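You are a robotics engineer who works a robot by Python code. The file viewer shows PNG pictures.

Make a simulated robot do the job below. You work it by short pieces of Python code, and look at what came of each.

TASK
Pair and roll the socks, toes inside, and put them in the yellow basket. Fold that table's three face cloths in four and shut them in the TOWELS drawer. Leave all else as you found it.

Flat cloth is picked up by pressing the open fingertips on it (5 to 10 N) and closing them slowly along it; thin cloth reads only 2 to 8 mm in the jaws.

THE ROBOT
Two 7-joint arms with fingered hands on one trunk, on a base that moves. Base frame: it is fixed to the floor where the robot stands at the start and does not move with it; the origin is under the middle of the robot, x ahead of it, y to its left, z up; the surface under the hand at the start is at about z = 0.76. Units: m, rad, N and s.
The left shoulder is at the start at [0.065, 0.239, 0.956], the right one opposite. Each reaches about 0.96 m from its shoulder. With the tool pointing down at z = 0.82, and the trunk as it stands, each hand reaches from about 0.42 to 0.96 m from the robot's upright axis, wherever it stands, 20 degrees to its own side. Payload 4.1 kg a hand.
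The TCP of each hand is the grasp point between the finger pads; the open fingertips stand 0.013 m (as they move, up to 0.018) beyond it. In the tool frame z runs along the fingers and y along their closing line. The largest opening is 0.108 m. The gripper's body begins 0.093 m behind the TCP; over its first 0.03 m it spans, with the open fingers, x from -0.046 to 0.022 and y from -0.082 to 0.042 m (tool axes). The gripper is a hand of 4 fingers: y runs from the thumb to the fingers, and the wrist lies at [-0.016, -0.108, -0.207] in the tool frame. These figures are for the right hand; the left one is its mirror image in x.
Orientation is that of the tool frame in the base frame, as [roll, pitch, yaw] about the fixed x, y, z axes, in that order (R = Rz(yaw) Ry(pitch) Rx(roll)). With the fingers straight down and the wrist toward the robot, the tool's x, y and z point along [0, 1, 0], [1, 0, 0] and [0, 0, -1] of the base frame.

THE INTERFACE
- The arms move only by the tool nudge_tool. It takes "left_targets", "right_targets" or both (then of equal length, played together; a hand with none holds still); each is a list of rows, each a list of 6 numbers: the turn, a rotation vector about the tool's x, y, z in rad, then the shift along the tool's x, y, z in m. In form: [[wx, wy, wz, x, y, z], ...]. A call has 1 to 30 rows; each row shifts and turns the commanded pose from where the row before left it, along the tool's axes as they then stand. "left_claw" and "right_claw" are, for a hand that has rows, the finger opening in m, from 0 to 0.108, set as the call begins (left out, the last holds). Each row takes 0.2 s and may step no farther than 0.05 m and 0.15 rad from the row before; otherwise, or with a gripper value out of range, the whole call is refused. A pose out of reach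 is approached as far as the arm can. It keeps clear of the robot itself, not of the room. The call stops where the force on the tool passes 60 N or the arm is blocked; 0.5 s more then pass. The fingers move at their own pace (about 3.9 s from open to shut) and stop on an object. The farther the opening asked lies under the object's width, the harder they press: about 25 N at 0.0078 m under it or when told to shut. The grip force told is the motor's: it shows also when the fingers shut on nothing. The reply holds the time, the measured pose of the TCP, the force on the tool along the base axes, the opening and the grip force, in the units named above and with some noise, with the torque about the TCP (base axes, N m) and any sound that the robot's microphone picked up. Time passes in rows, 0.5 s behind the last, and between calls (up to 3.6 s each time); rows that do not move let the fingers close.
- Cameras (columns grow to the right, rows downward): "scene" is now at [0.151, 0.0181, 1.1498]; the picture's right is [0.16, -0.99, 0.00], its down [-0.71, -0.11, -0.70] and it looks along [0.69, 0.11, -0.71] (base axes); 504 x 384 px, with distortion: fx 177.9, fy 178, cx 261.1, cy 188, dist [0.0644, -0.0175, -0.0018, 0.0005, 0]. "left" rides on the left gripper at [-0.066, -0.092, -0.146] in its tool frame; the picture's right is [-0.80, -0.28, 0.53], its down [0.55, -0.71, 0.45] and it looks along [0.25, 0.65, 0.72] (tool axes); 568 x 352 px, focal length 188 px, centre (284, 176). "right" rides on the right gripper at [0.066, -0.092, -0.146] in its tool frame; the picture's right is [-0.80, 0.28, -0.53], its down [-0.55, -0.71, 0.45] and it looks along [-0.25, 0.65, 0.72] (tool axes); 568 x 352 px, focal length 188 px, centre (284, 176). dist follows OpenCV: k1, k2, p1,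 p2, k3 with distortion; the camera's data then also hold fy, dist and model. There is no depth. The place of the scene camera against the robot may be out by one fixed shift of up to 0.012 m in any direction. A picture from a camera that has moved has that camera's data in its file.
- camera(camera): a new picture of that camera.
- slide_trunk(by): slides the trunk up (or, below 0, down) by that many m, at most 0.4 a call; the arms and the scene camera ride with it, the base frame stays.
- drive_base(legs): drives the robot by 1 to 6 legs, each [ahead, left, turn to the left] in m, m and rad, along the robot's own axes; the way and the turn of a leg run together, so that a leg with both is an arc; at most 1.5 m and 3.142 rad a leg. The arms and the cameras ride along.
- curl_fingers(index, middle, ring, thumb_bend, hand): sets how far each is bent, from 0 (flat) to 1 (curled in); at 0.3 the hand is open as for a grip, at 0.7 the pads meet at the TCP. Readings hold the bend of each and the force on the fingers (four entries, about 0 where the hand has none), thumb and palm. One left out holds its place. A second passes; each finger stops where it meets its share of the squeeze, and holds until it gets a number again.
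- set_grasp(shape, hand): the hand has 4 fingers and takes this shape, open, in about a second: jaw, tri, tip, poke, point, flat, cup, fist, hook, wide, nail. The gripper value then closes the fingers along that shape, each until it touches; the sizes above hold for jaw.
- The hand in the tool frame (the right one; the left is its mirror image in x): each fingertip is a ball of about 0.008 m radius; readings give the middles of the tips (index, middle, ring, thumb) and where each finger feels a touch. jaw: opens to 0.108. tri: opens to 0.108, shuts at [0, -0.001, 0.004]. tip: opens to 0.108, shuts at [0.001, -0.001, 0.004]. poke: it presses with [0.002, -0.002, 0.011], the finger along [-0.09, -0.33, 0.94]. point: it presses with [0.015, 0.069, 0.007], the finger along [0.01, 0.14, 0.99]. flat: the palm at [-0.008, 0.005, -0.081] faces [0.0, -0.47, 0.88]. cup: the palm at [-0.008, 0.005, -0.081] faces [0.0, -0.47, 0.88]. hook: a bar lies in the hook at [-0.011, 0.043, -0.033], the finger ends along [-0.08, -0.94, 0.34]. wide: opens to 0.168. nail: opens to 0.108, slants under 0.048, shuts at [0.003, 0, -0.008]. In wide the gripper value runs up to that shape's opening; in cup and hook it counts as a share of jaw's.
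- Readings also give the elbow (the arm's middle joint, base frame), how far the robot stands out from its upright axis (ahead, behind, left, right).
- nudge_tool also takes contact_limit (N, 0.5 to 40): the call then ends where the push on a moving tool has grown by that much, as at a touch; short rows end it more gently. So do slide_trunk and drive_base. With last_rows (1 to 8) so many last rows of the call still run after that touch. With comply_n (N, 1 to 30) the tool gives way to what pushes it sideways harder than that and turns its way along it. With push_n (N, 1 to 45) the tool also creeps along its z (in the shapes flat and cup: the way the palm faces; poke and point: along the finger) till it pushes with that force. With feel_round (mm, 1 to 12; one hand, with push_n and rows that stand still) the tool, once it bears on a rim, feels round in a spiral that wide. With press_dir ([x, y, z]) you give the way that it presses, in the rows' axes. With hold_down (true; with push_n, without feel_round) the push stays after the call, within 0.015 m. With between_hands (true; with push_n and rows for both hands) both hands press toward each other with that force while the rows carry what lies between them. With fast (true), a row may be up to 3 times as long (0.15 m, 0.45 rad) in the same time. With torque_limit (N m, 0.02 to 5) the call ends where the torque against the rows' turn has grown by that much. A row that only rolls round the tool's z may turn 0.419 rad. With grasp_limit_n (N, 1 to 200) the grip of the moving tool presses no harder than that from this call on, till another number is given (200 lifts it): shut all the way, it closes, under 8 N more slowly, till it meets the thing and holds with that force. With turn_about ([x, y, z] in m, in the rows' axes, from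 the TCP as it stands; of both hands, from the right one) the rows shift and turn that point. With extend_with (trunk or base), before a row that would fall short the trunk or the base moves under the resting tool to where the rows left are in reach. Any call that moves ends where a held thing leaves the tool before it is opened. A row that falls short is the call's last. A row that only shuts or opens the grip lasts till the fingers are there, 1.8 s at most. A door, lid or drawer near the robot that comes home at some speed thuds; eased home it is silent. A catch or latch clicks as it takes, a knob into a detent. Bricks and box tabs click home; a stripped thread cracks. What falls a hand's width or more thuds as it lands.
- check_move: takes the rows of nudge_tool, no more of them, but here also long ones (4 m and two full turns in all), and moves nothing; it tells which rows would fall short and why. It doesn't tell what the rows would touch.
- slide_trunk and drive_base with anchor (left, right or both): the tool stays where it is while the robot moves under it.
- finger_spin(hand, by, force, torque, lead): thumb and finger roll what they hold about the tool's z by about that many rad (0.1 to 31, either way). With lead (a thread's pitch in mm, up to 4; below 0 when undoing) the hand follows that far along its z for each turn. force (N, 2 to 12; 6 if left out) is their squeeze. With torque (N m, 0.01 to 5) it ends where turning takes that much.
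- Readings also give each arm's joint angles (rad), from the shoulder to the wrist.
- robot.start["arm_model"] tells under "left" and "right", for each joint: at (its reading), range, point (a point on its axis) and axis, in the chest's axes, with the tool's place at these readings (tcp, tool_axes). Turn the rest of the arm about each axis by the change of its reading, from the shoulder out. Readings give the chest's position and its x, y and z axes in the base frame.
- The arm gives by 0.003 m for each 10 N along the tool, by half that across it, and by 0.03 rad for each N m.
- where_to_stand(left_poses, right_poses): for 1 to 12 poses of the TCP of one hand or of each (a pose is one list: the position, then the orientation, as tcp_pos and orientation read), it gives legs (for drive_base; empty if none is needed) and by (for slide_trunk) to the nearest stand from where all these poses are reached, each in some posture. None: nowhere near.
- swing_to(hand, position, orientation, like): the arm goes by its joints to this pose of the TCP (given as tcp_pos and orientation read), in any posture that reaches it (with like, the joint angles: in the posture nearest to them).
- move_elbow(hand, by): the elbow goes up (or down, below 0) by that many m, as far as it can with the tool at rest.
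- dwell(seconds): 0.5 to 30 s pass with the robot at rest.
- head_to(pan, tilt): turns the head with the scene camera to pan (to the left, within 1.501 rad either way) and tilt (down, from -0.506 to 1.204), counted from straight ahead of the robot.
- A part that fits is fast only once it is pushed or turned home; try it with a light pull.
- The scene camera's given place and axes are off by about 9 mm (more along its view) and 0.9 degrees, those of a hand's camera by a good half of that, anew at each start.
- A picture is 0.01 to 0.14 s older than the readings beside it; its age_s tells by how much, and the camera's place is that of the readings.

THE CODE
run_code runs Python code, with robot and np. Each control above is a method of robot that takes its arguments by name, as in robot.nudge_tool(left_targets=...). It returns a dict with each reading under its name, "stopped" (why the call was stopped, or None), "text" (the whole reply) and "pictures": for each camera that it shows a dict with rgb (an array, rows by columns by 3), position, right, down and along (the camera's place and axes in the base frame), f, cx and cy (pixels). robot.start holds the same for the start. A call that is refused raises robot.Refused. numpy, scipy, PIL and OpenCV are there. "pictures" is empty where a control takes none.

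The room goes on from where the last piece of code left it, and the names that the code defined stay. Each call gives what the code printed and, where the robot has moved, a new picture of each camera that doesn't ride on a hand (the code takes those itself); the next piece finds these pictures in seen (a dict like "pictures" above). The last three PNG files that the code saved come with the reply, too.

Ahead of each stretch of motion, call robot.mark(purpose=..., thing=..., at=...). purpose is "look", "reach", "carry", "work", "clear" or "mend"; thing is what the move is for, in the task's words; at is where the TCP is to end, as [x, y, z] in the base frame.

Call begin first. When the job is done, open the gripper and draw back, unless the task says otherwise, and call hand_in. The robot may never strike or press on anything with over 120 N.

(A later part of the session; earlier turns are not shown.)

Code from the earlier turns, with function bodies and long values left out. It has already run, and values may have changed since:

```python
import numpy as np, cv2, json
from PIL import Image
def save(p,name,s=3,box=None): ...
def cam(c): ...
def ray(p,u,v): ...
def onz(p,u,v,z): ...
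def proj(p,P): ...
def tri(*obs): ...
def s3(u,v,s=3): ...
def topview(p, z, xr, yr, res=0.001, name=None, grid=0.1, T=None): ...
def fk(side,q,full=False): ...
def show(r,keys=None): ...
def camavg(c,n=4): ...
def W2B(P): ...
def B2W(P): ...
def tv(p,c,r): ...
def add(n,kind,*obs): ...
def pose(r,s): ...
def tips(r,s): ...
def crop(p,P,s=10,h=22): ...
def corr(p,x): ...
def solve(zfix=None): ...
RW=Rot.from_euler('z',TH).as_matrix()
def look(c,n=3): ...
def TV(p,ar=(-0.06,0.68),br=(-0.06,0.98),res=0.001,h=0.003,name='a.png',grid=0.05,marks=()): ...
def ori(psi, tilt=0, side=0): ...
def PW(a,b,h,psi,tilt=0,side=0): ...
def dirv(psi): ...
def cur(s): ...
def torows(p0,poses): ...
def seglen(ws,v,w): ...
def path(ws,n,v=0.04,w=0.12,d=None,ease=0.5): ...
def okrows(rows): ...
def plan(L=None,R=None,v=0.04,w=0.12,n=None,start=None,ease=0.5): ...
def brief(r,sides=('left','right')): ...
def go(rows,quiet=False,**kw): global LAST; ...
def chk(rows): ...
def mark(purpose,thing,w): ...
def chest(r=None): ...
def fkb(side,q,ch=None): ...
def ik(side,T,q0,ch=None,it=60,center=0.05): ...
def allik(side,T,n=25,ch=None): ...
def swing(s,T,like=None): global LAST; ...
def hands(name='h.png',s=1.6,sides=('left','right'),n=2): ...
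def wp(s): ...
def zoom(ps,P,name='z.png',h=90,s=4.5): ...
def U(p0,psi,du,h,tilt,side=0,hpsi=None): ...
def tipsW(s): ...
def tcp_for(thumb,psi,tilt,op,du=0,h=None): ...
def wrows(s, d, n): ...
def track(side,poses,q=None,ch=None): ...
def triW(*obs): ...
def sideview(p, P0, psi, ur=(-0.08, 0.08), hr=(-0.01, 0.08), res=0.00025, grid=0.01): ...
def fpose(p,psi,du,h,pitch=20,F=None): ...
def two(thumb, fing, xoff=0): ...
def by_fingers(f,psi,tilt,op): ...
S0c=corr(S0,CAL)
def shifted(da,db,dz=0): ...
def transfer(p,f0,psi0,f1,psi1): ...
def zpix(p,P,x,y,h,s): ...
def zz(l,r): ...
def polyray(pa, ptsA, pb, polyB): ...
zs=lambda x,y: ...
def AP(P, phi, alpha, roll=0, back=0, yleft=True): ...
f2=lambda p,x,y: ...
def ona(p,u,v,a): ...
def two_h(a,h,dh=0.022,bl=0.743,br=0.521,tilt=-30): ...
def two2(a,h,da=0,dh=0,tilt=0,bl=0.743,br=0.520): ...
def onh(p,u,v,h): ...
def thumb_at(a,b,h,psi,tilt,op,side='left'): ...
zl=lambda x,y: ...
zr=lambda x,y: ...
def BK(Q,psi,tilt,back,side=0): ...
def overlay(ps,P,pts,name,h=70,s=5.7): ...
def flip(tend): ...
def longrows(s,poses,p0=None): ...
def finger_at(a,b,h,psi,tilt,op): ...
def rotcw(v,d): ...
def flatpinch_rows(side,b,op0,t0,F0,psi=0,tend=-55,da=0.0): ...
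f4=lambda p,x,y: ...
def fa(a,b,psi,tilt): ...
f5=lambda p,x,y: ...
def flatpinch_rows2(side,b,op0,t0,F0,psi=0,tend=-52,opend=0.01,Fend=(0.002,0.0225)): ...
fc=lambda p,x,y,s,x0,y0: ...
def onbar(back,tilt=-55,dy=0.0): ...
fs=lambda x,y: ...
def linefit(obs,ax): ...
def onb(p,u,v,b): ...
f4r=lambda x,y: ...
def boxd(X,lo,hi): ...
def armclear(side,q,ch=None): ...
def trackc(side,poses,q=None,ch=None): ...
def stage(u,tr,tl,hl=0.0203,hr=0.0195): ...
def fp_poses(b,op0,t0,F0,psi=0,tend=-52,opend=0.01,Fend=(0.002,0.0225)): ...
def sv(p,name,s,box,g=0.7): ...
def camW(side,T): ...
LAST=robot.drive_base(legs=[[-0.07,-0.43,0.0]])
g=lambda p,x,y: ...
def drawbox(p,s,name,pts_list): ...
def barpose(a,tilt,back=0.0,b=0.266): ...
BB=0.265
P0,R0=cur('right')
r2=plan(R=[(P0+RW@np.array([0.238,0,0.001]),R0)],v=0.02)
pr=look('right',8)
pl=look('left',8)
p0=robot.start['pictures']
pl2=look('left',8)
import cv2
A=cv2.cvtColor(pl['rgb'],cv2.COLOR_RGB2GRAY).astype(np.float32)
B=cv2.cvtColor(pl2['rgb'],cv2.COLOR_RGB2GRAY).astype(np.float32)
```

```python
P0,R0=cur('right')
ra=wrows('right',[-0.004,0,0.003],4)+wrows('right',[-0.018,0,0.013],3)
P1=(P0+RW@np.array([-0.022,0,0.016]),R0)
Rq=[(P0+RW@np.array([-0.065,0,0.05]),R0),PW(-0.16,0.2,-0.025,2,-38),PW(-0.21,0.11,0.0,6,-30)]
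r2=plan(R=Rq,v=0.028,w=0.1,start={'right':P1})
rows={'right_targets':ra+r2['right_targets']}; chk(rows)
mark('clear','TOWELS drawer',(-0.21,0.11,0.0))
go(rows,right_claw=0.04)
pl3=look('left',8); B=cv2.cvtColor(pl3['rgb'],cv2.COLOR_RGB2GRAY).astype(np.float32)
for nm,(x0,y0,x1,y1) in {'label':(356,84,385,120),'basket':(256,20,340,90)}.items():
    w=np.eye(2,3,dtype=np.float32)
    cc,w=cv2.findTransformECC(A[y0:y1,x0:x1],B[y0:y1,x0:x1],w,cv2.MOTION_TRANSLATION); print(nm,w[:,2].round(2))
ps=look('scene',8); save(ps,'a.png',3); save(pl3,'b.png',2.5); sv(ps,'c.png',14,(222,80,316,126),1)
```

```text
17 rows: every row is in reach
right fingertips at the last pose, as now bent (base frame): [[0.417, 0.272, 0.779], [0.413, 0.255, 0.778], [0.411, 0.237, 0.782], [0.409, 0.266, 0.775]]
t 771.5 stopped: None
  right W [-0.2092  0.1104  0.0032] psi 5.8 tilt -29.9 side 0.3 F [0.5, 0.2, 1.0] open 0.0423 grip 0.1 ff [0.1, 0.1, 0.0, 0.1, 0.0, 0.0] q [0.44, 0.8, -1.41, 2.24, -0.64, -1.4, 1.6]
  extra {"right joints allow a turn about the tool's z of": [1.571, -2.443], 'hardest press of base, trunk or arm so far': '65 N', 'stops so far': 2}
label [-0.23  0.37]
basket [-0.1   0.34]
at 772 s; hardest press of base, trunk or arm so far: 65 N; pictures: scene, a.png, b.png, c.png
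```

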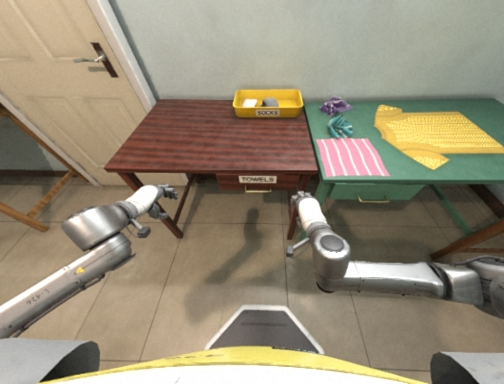

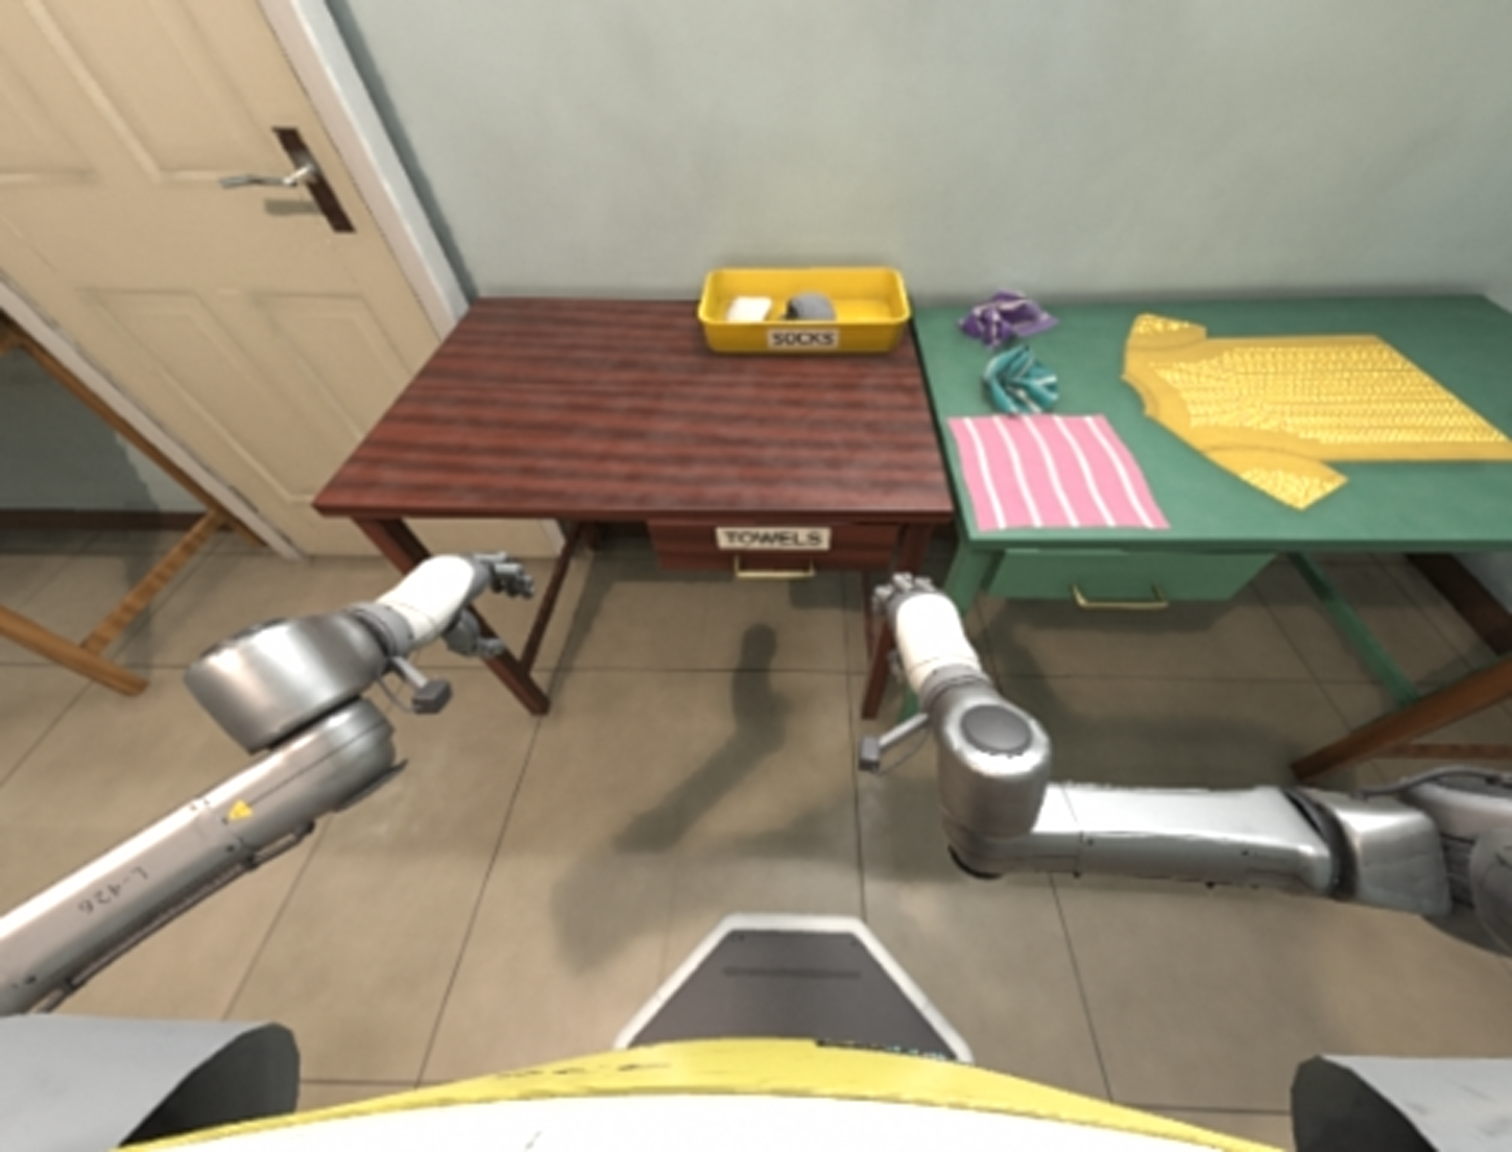

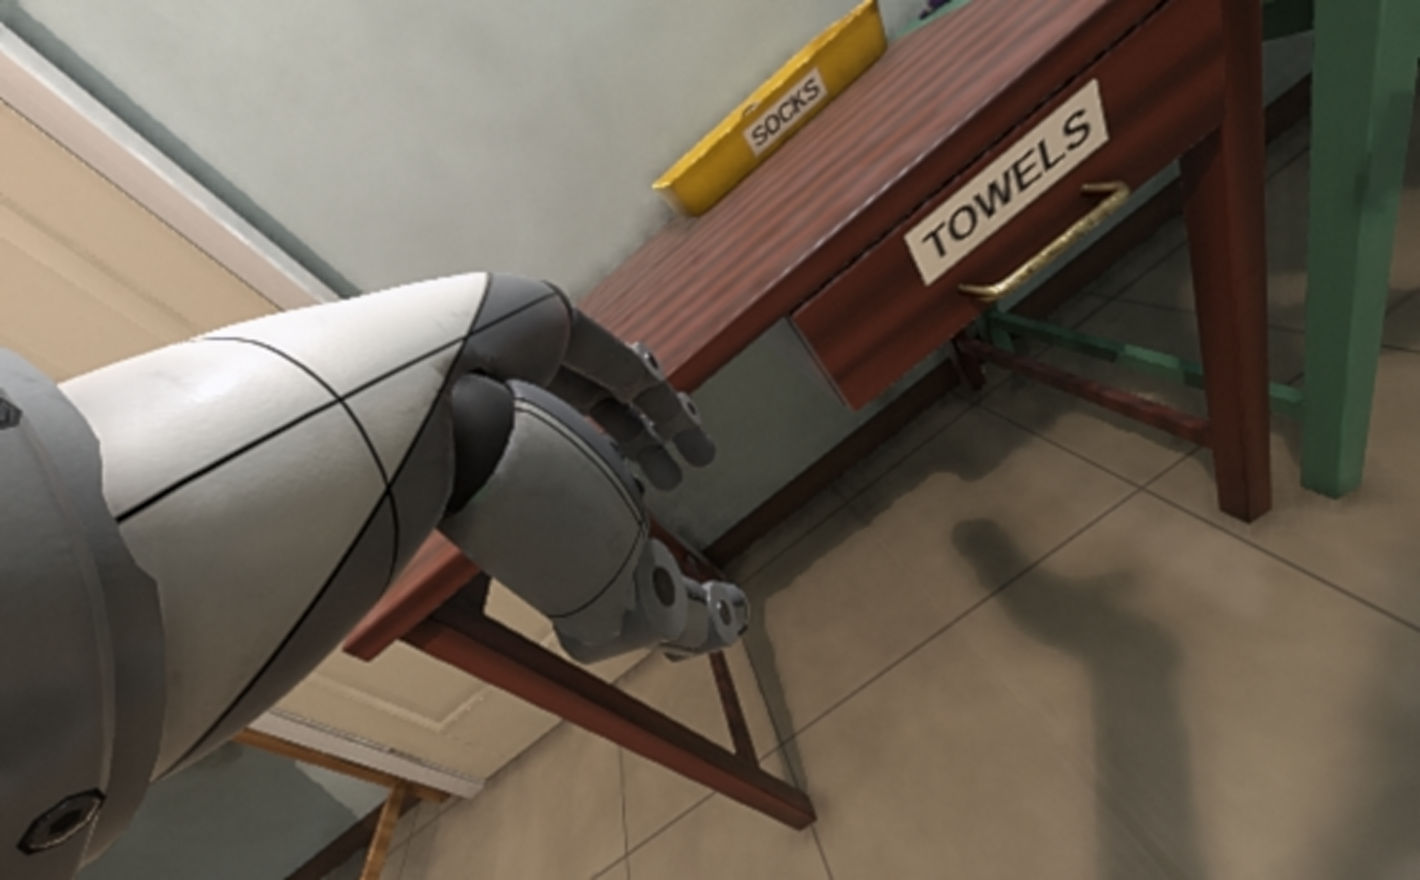

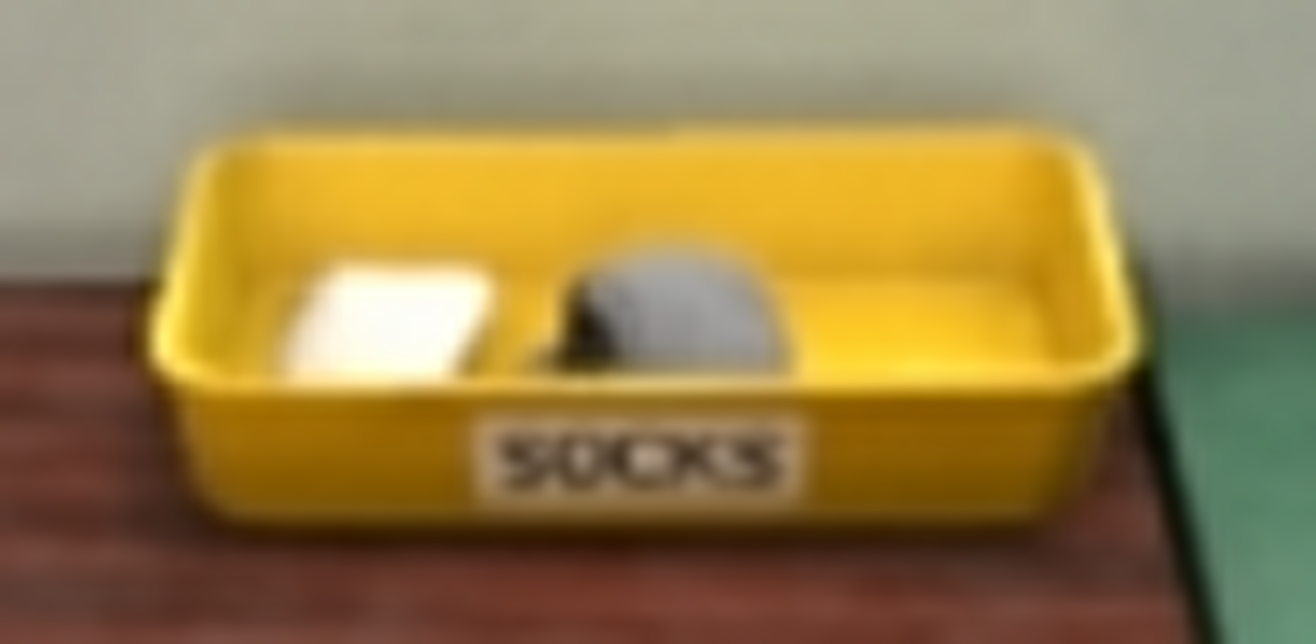

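```python
ims=[]
for p_ in (S0c,ps):
    ims.append(TV(p_,(-0.1,0.75),(-0.6,0.98),0.0012,0.003,None,0.1))
Image.fromarray(np.vstack(ims)).save('a.png')
save(robot.start['pictures']['scene'],'b.png',3)
```

```text
at 772 s; hardest press of base, trunk or arm so far: 65 N; pictures: a.png, b.png
```

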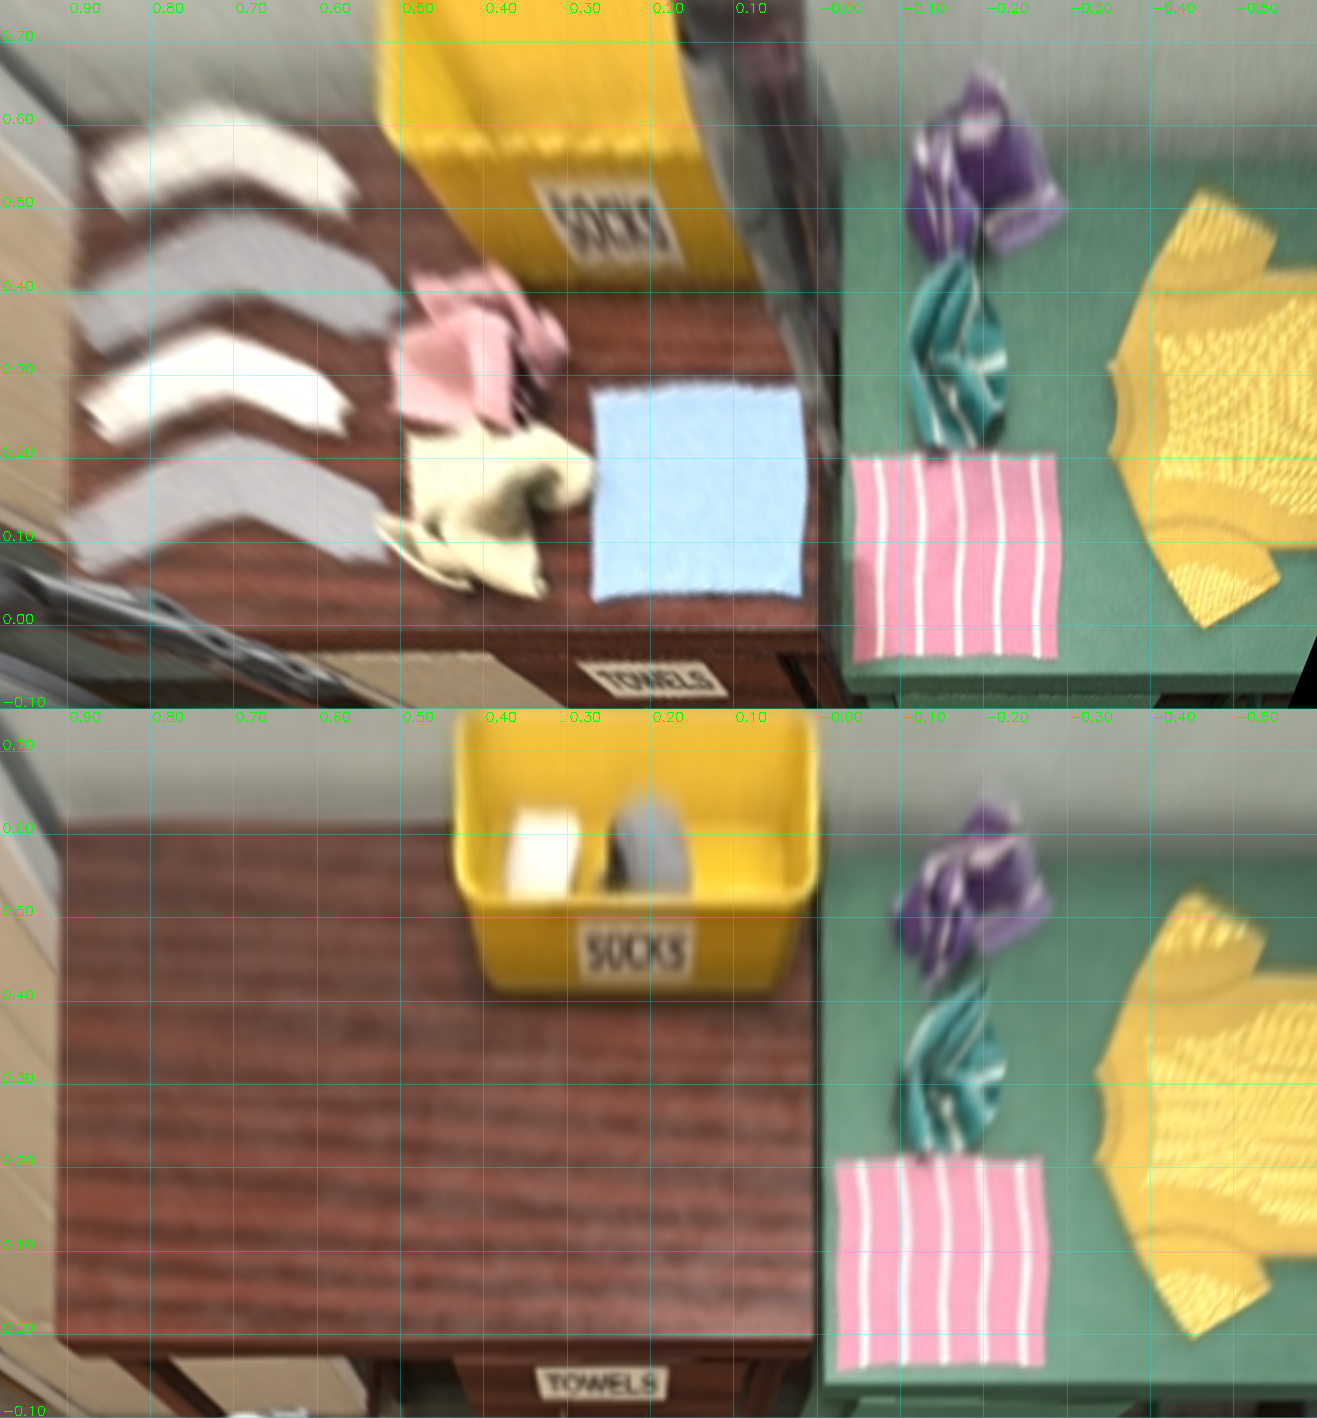

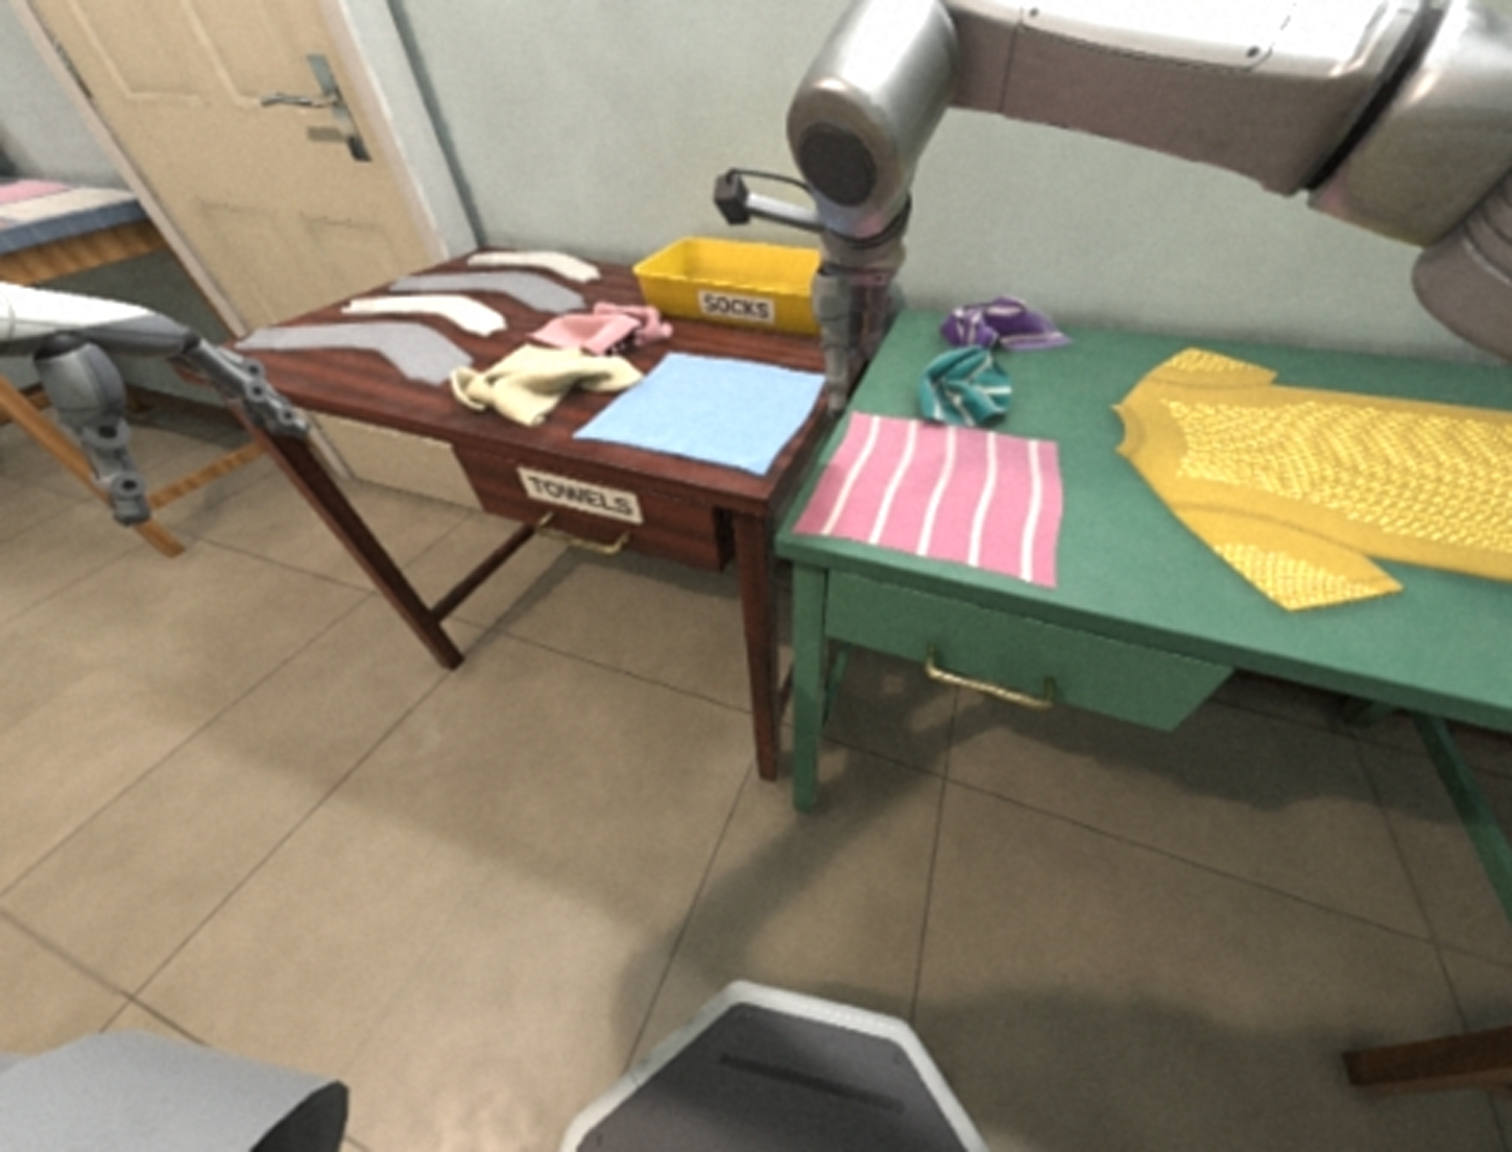

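Request:
hand_in()

```text
Handed in.
```

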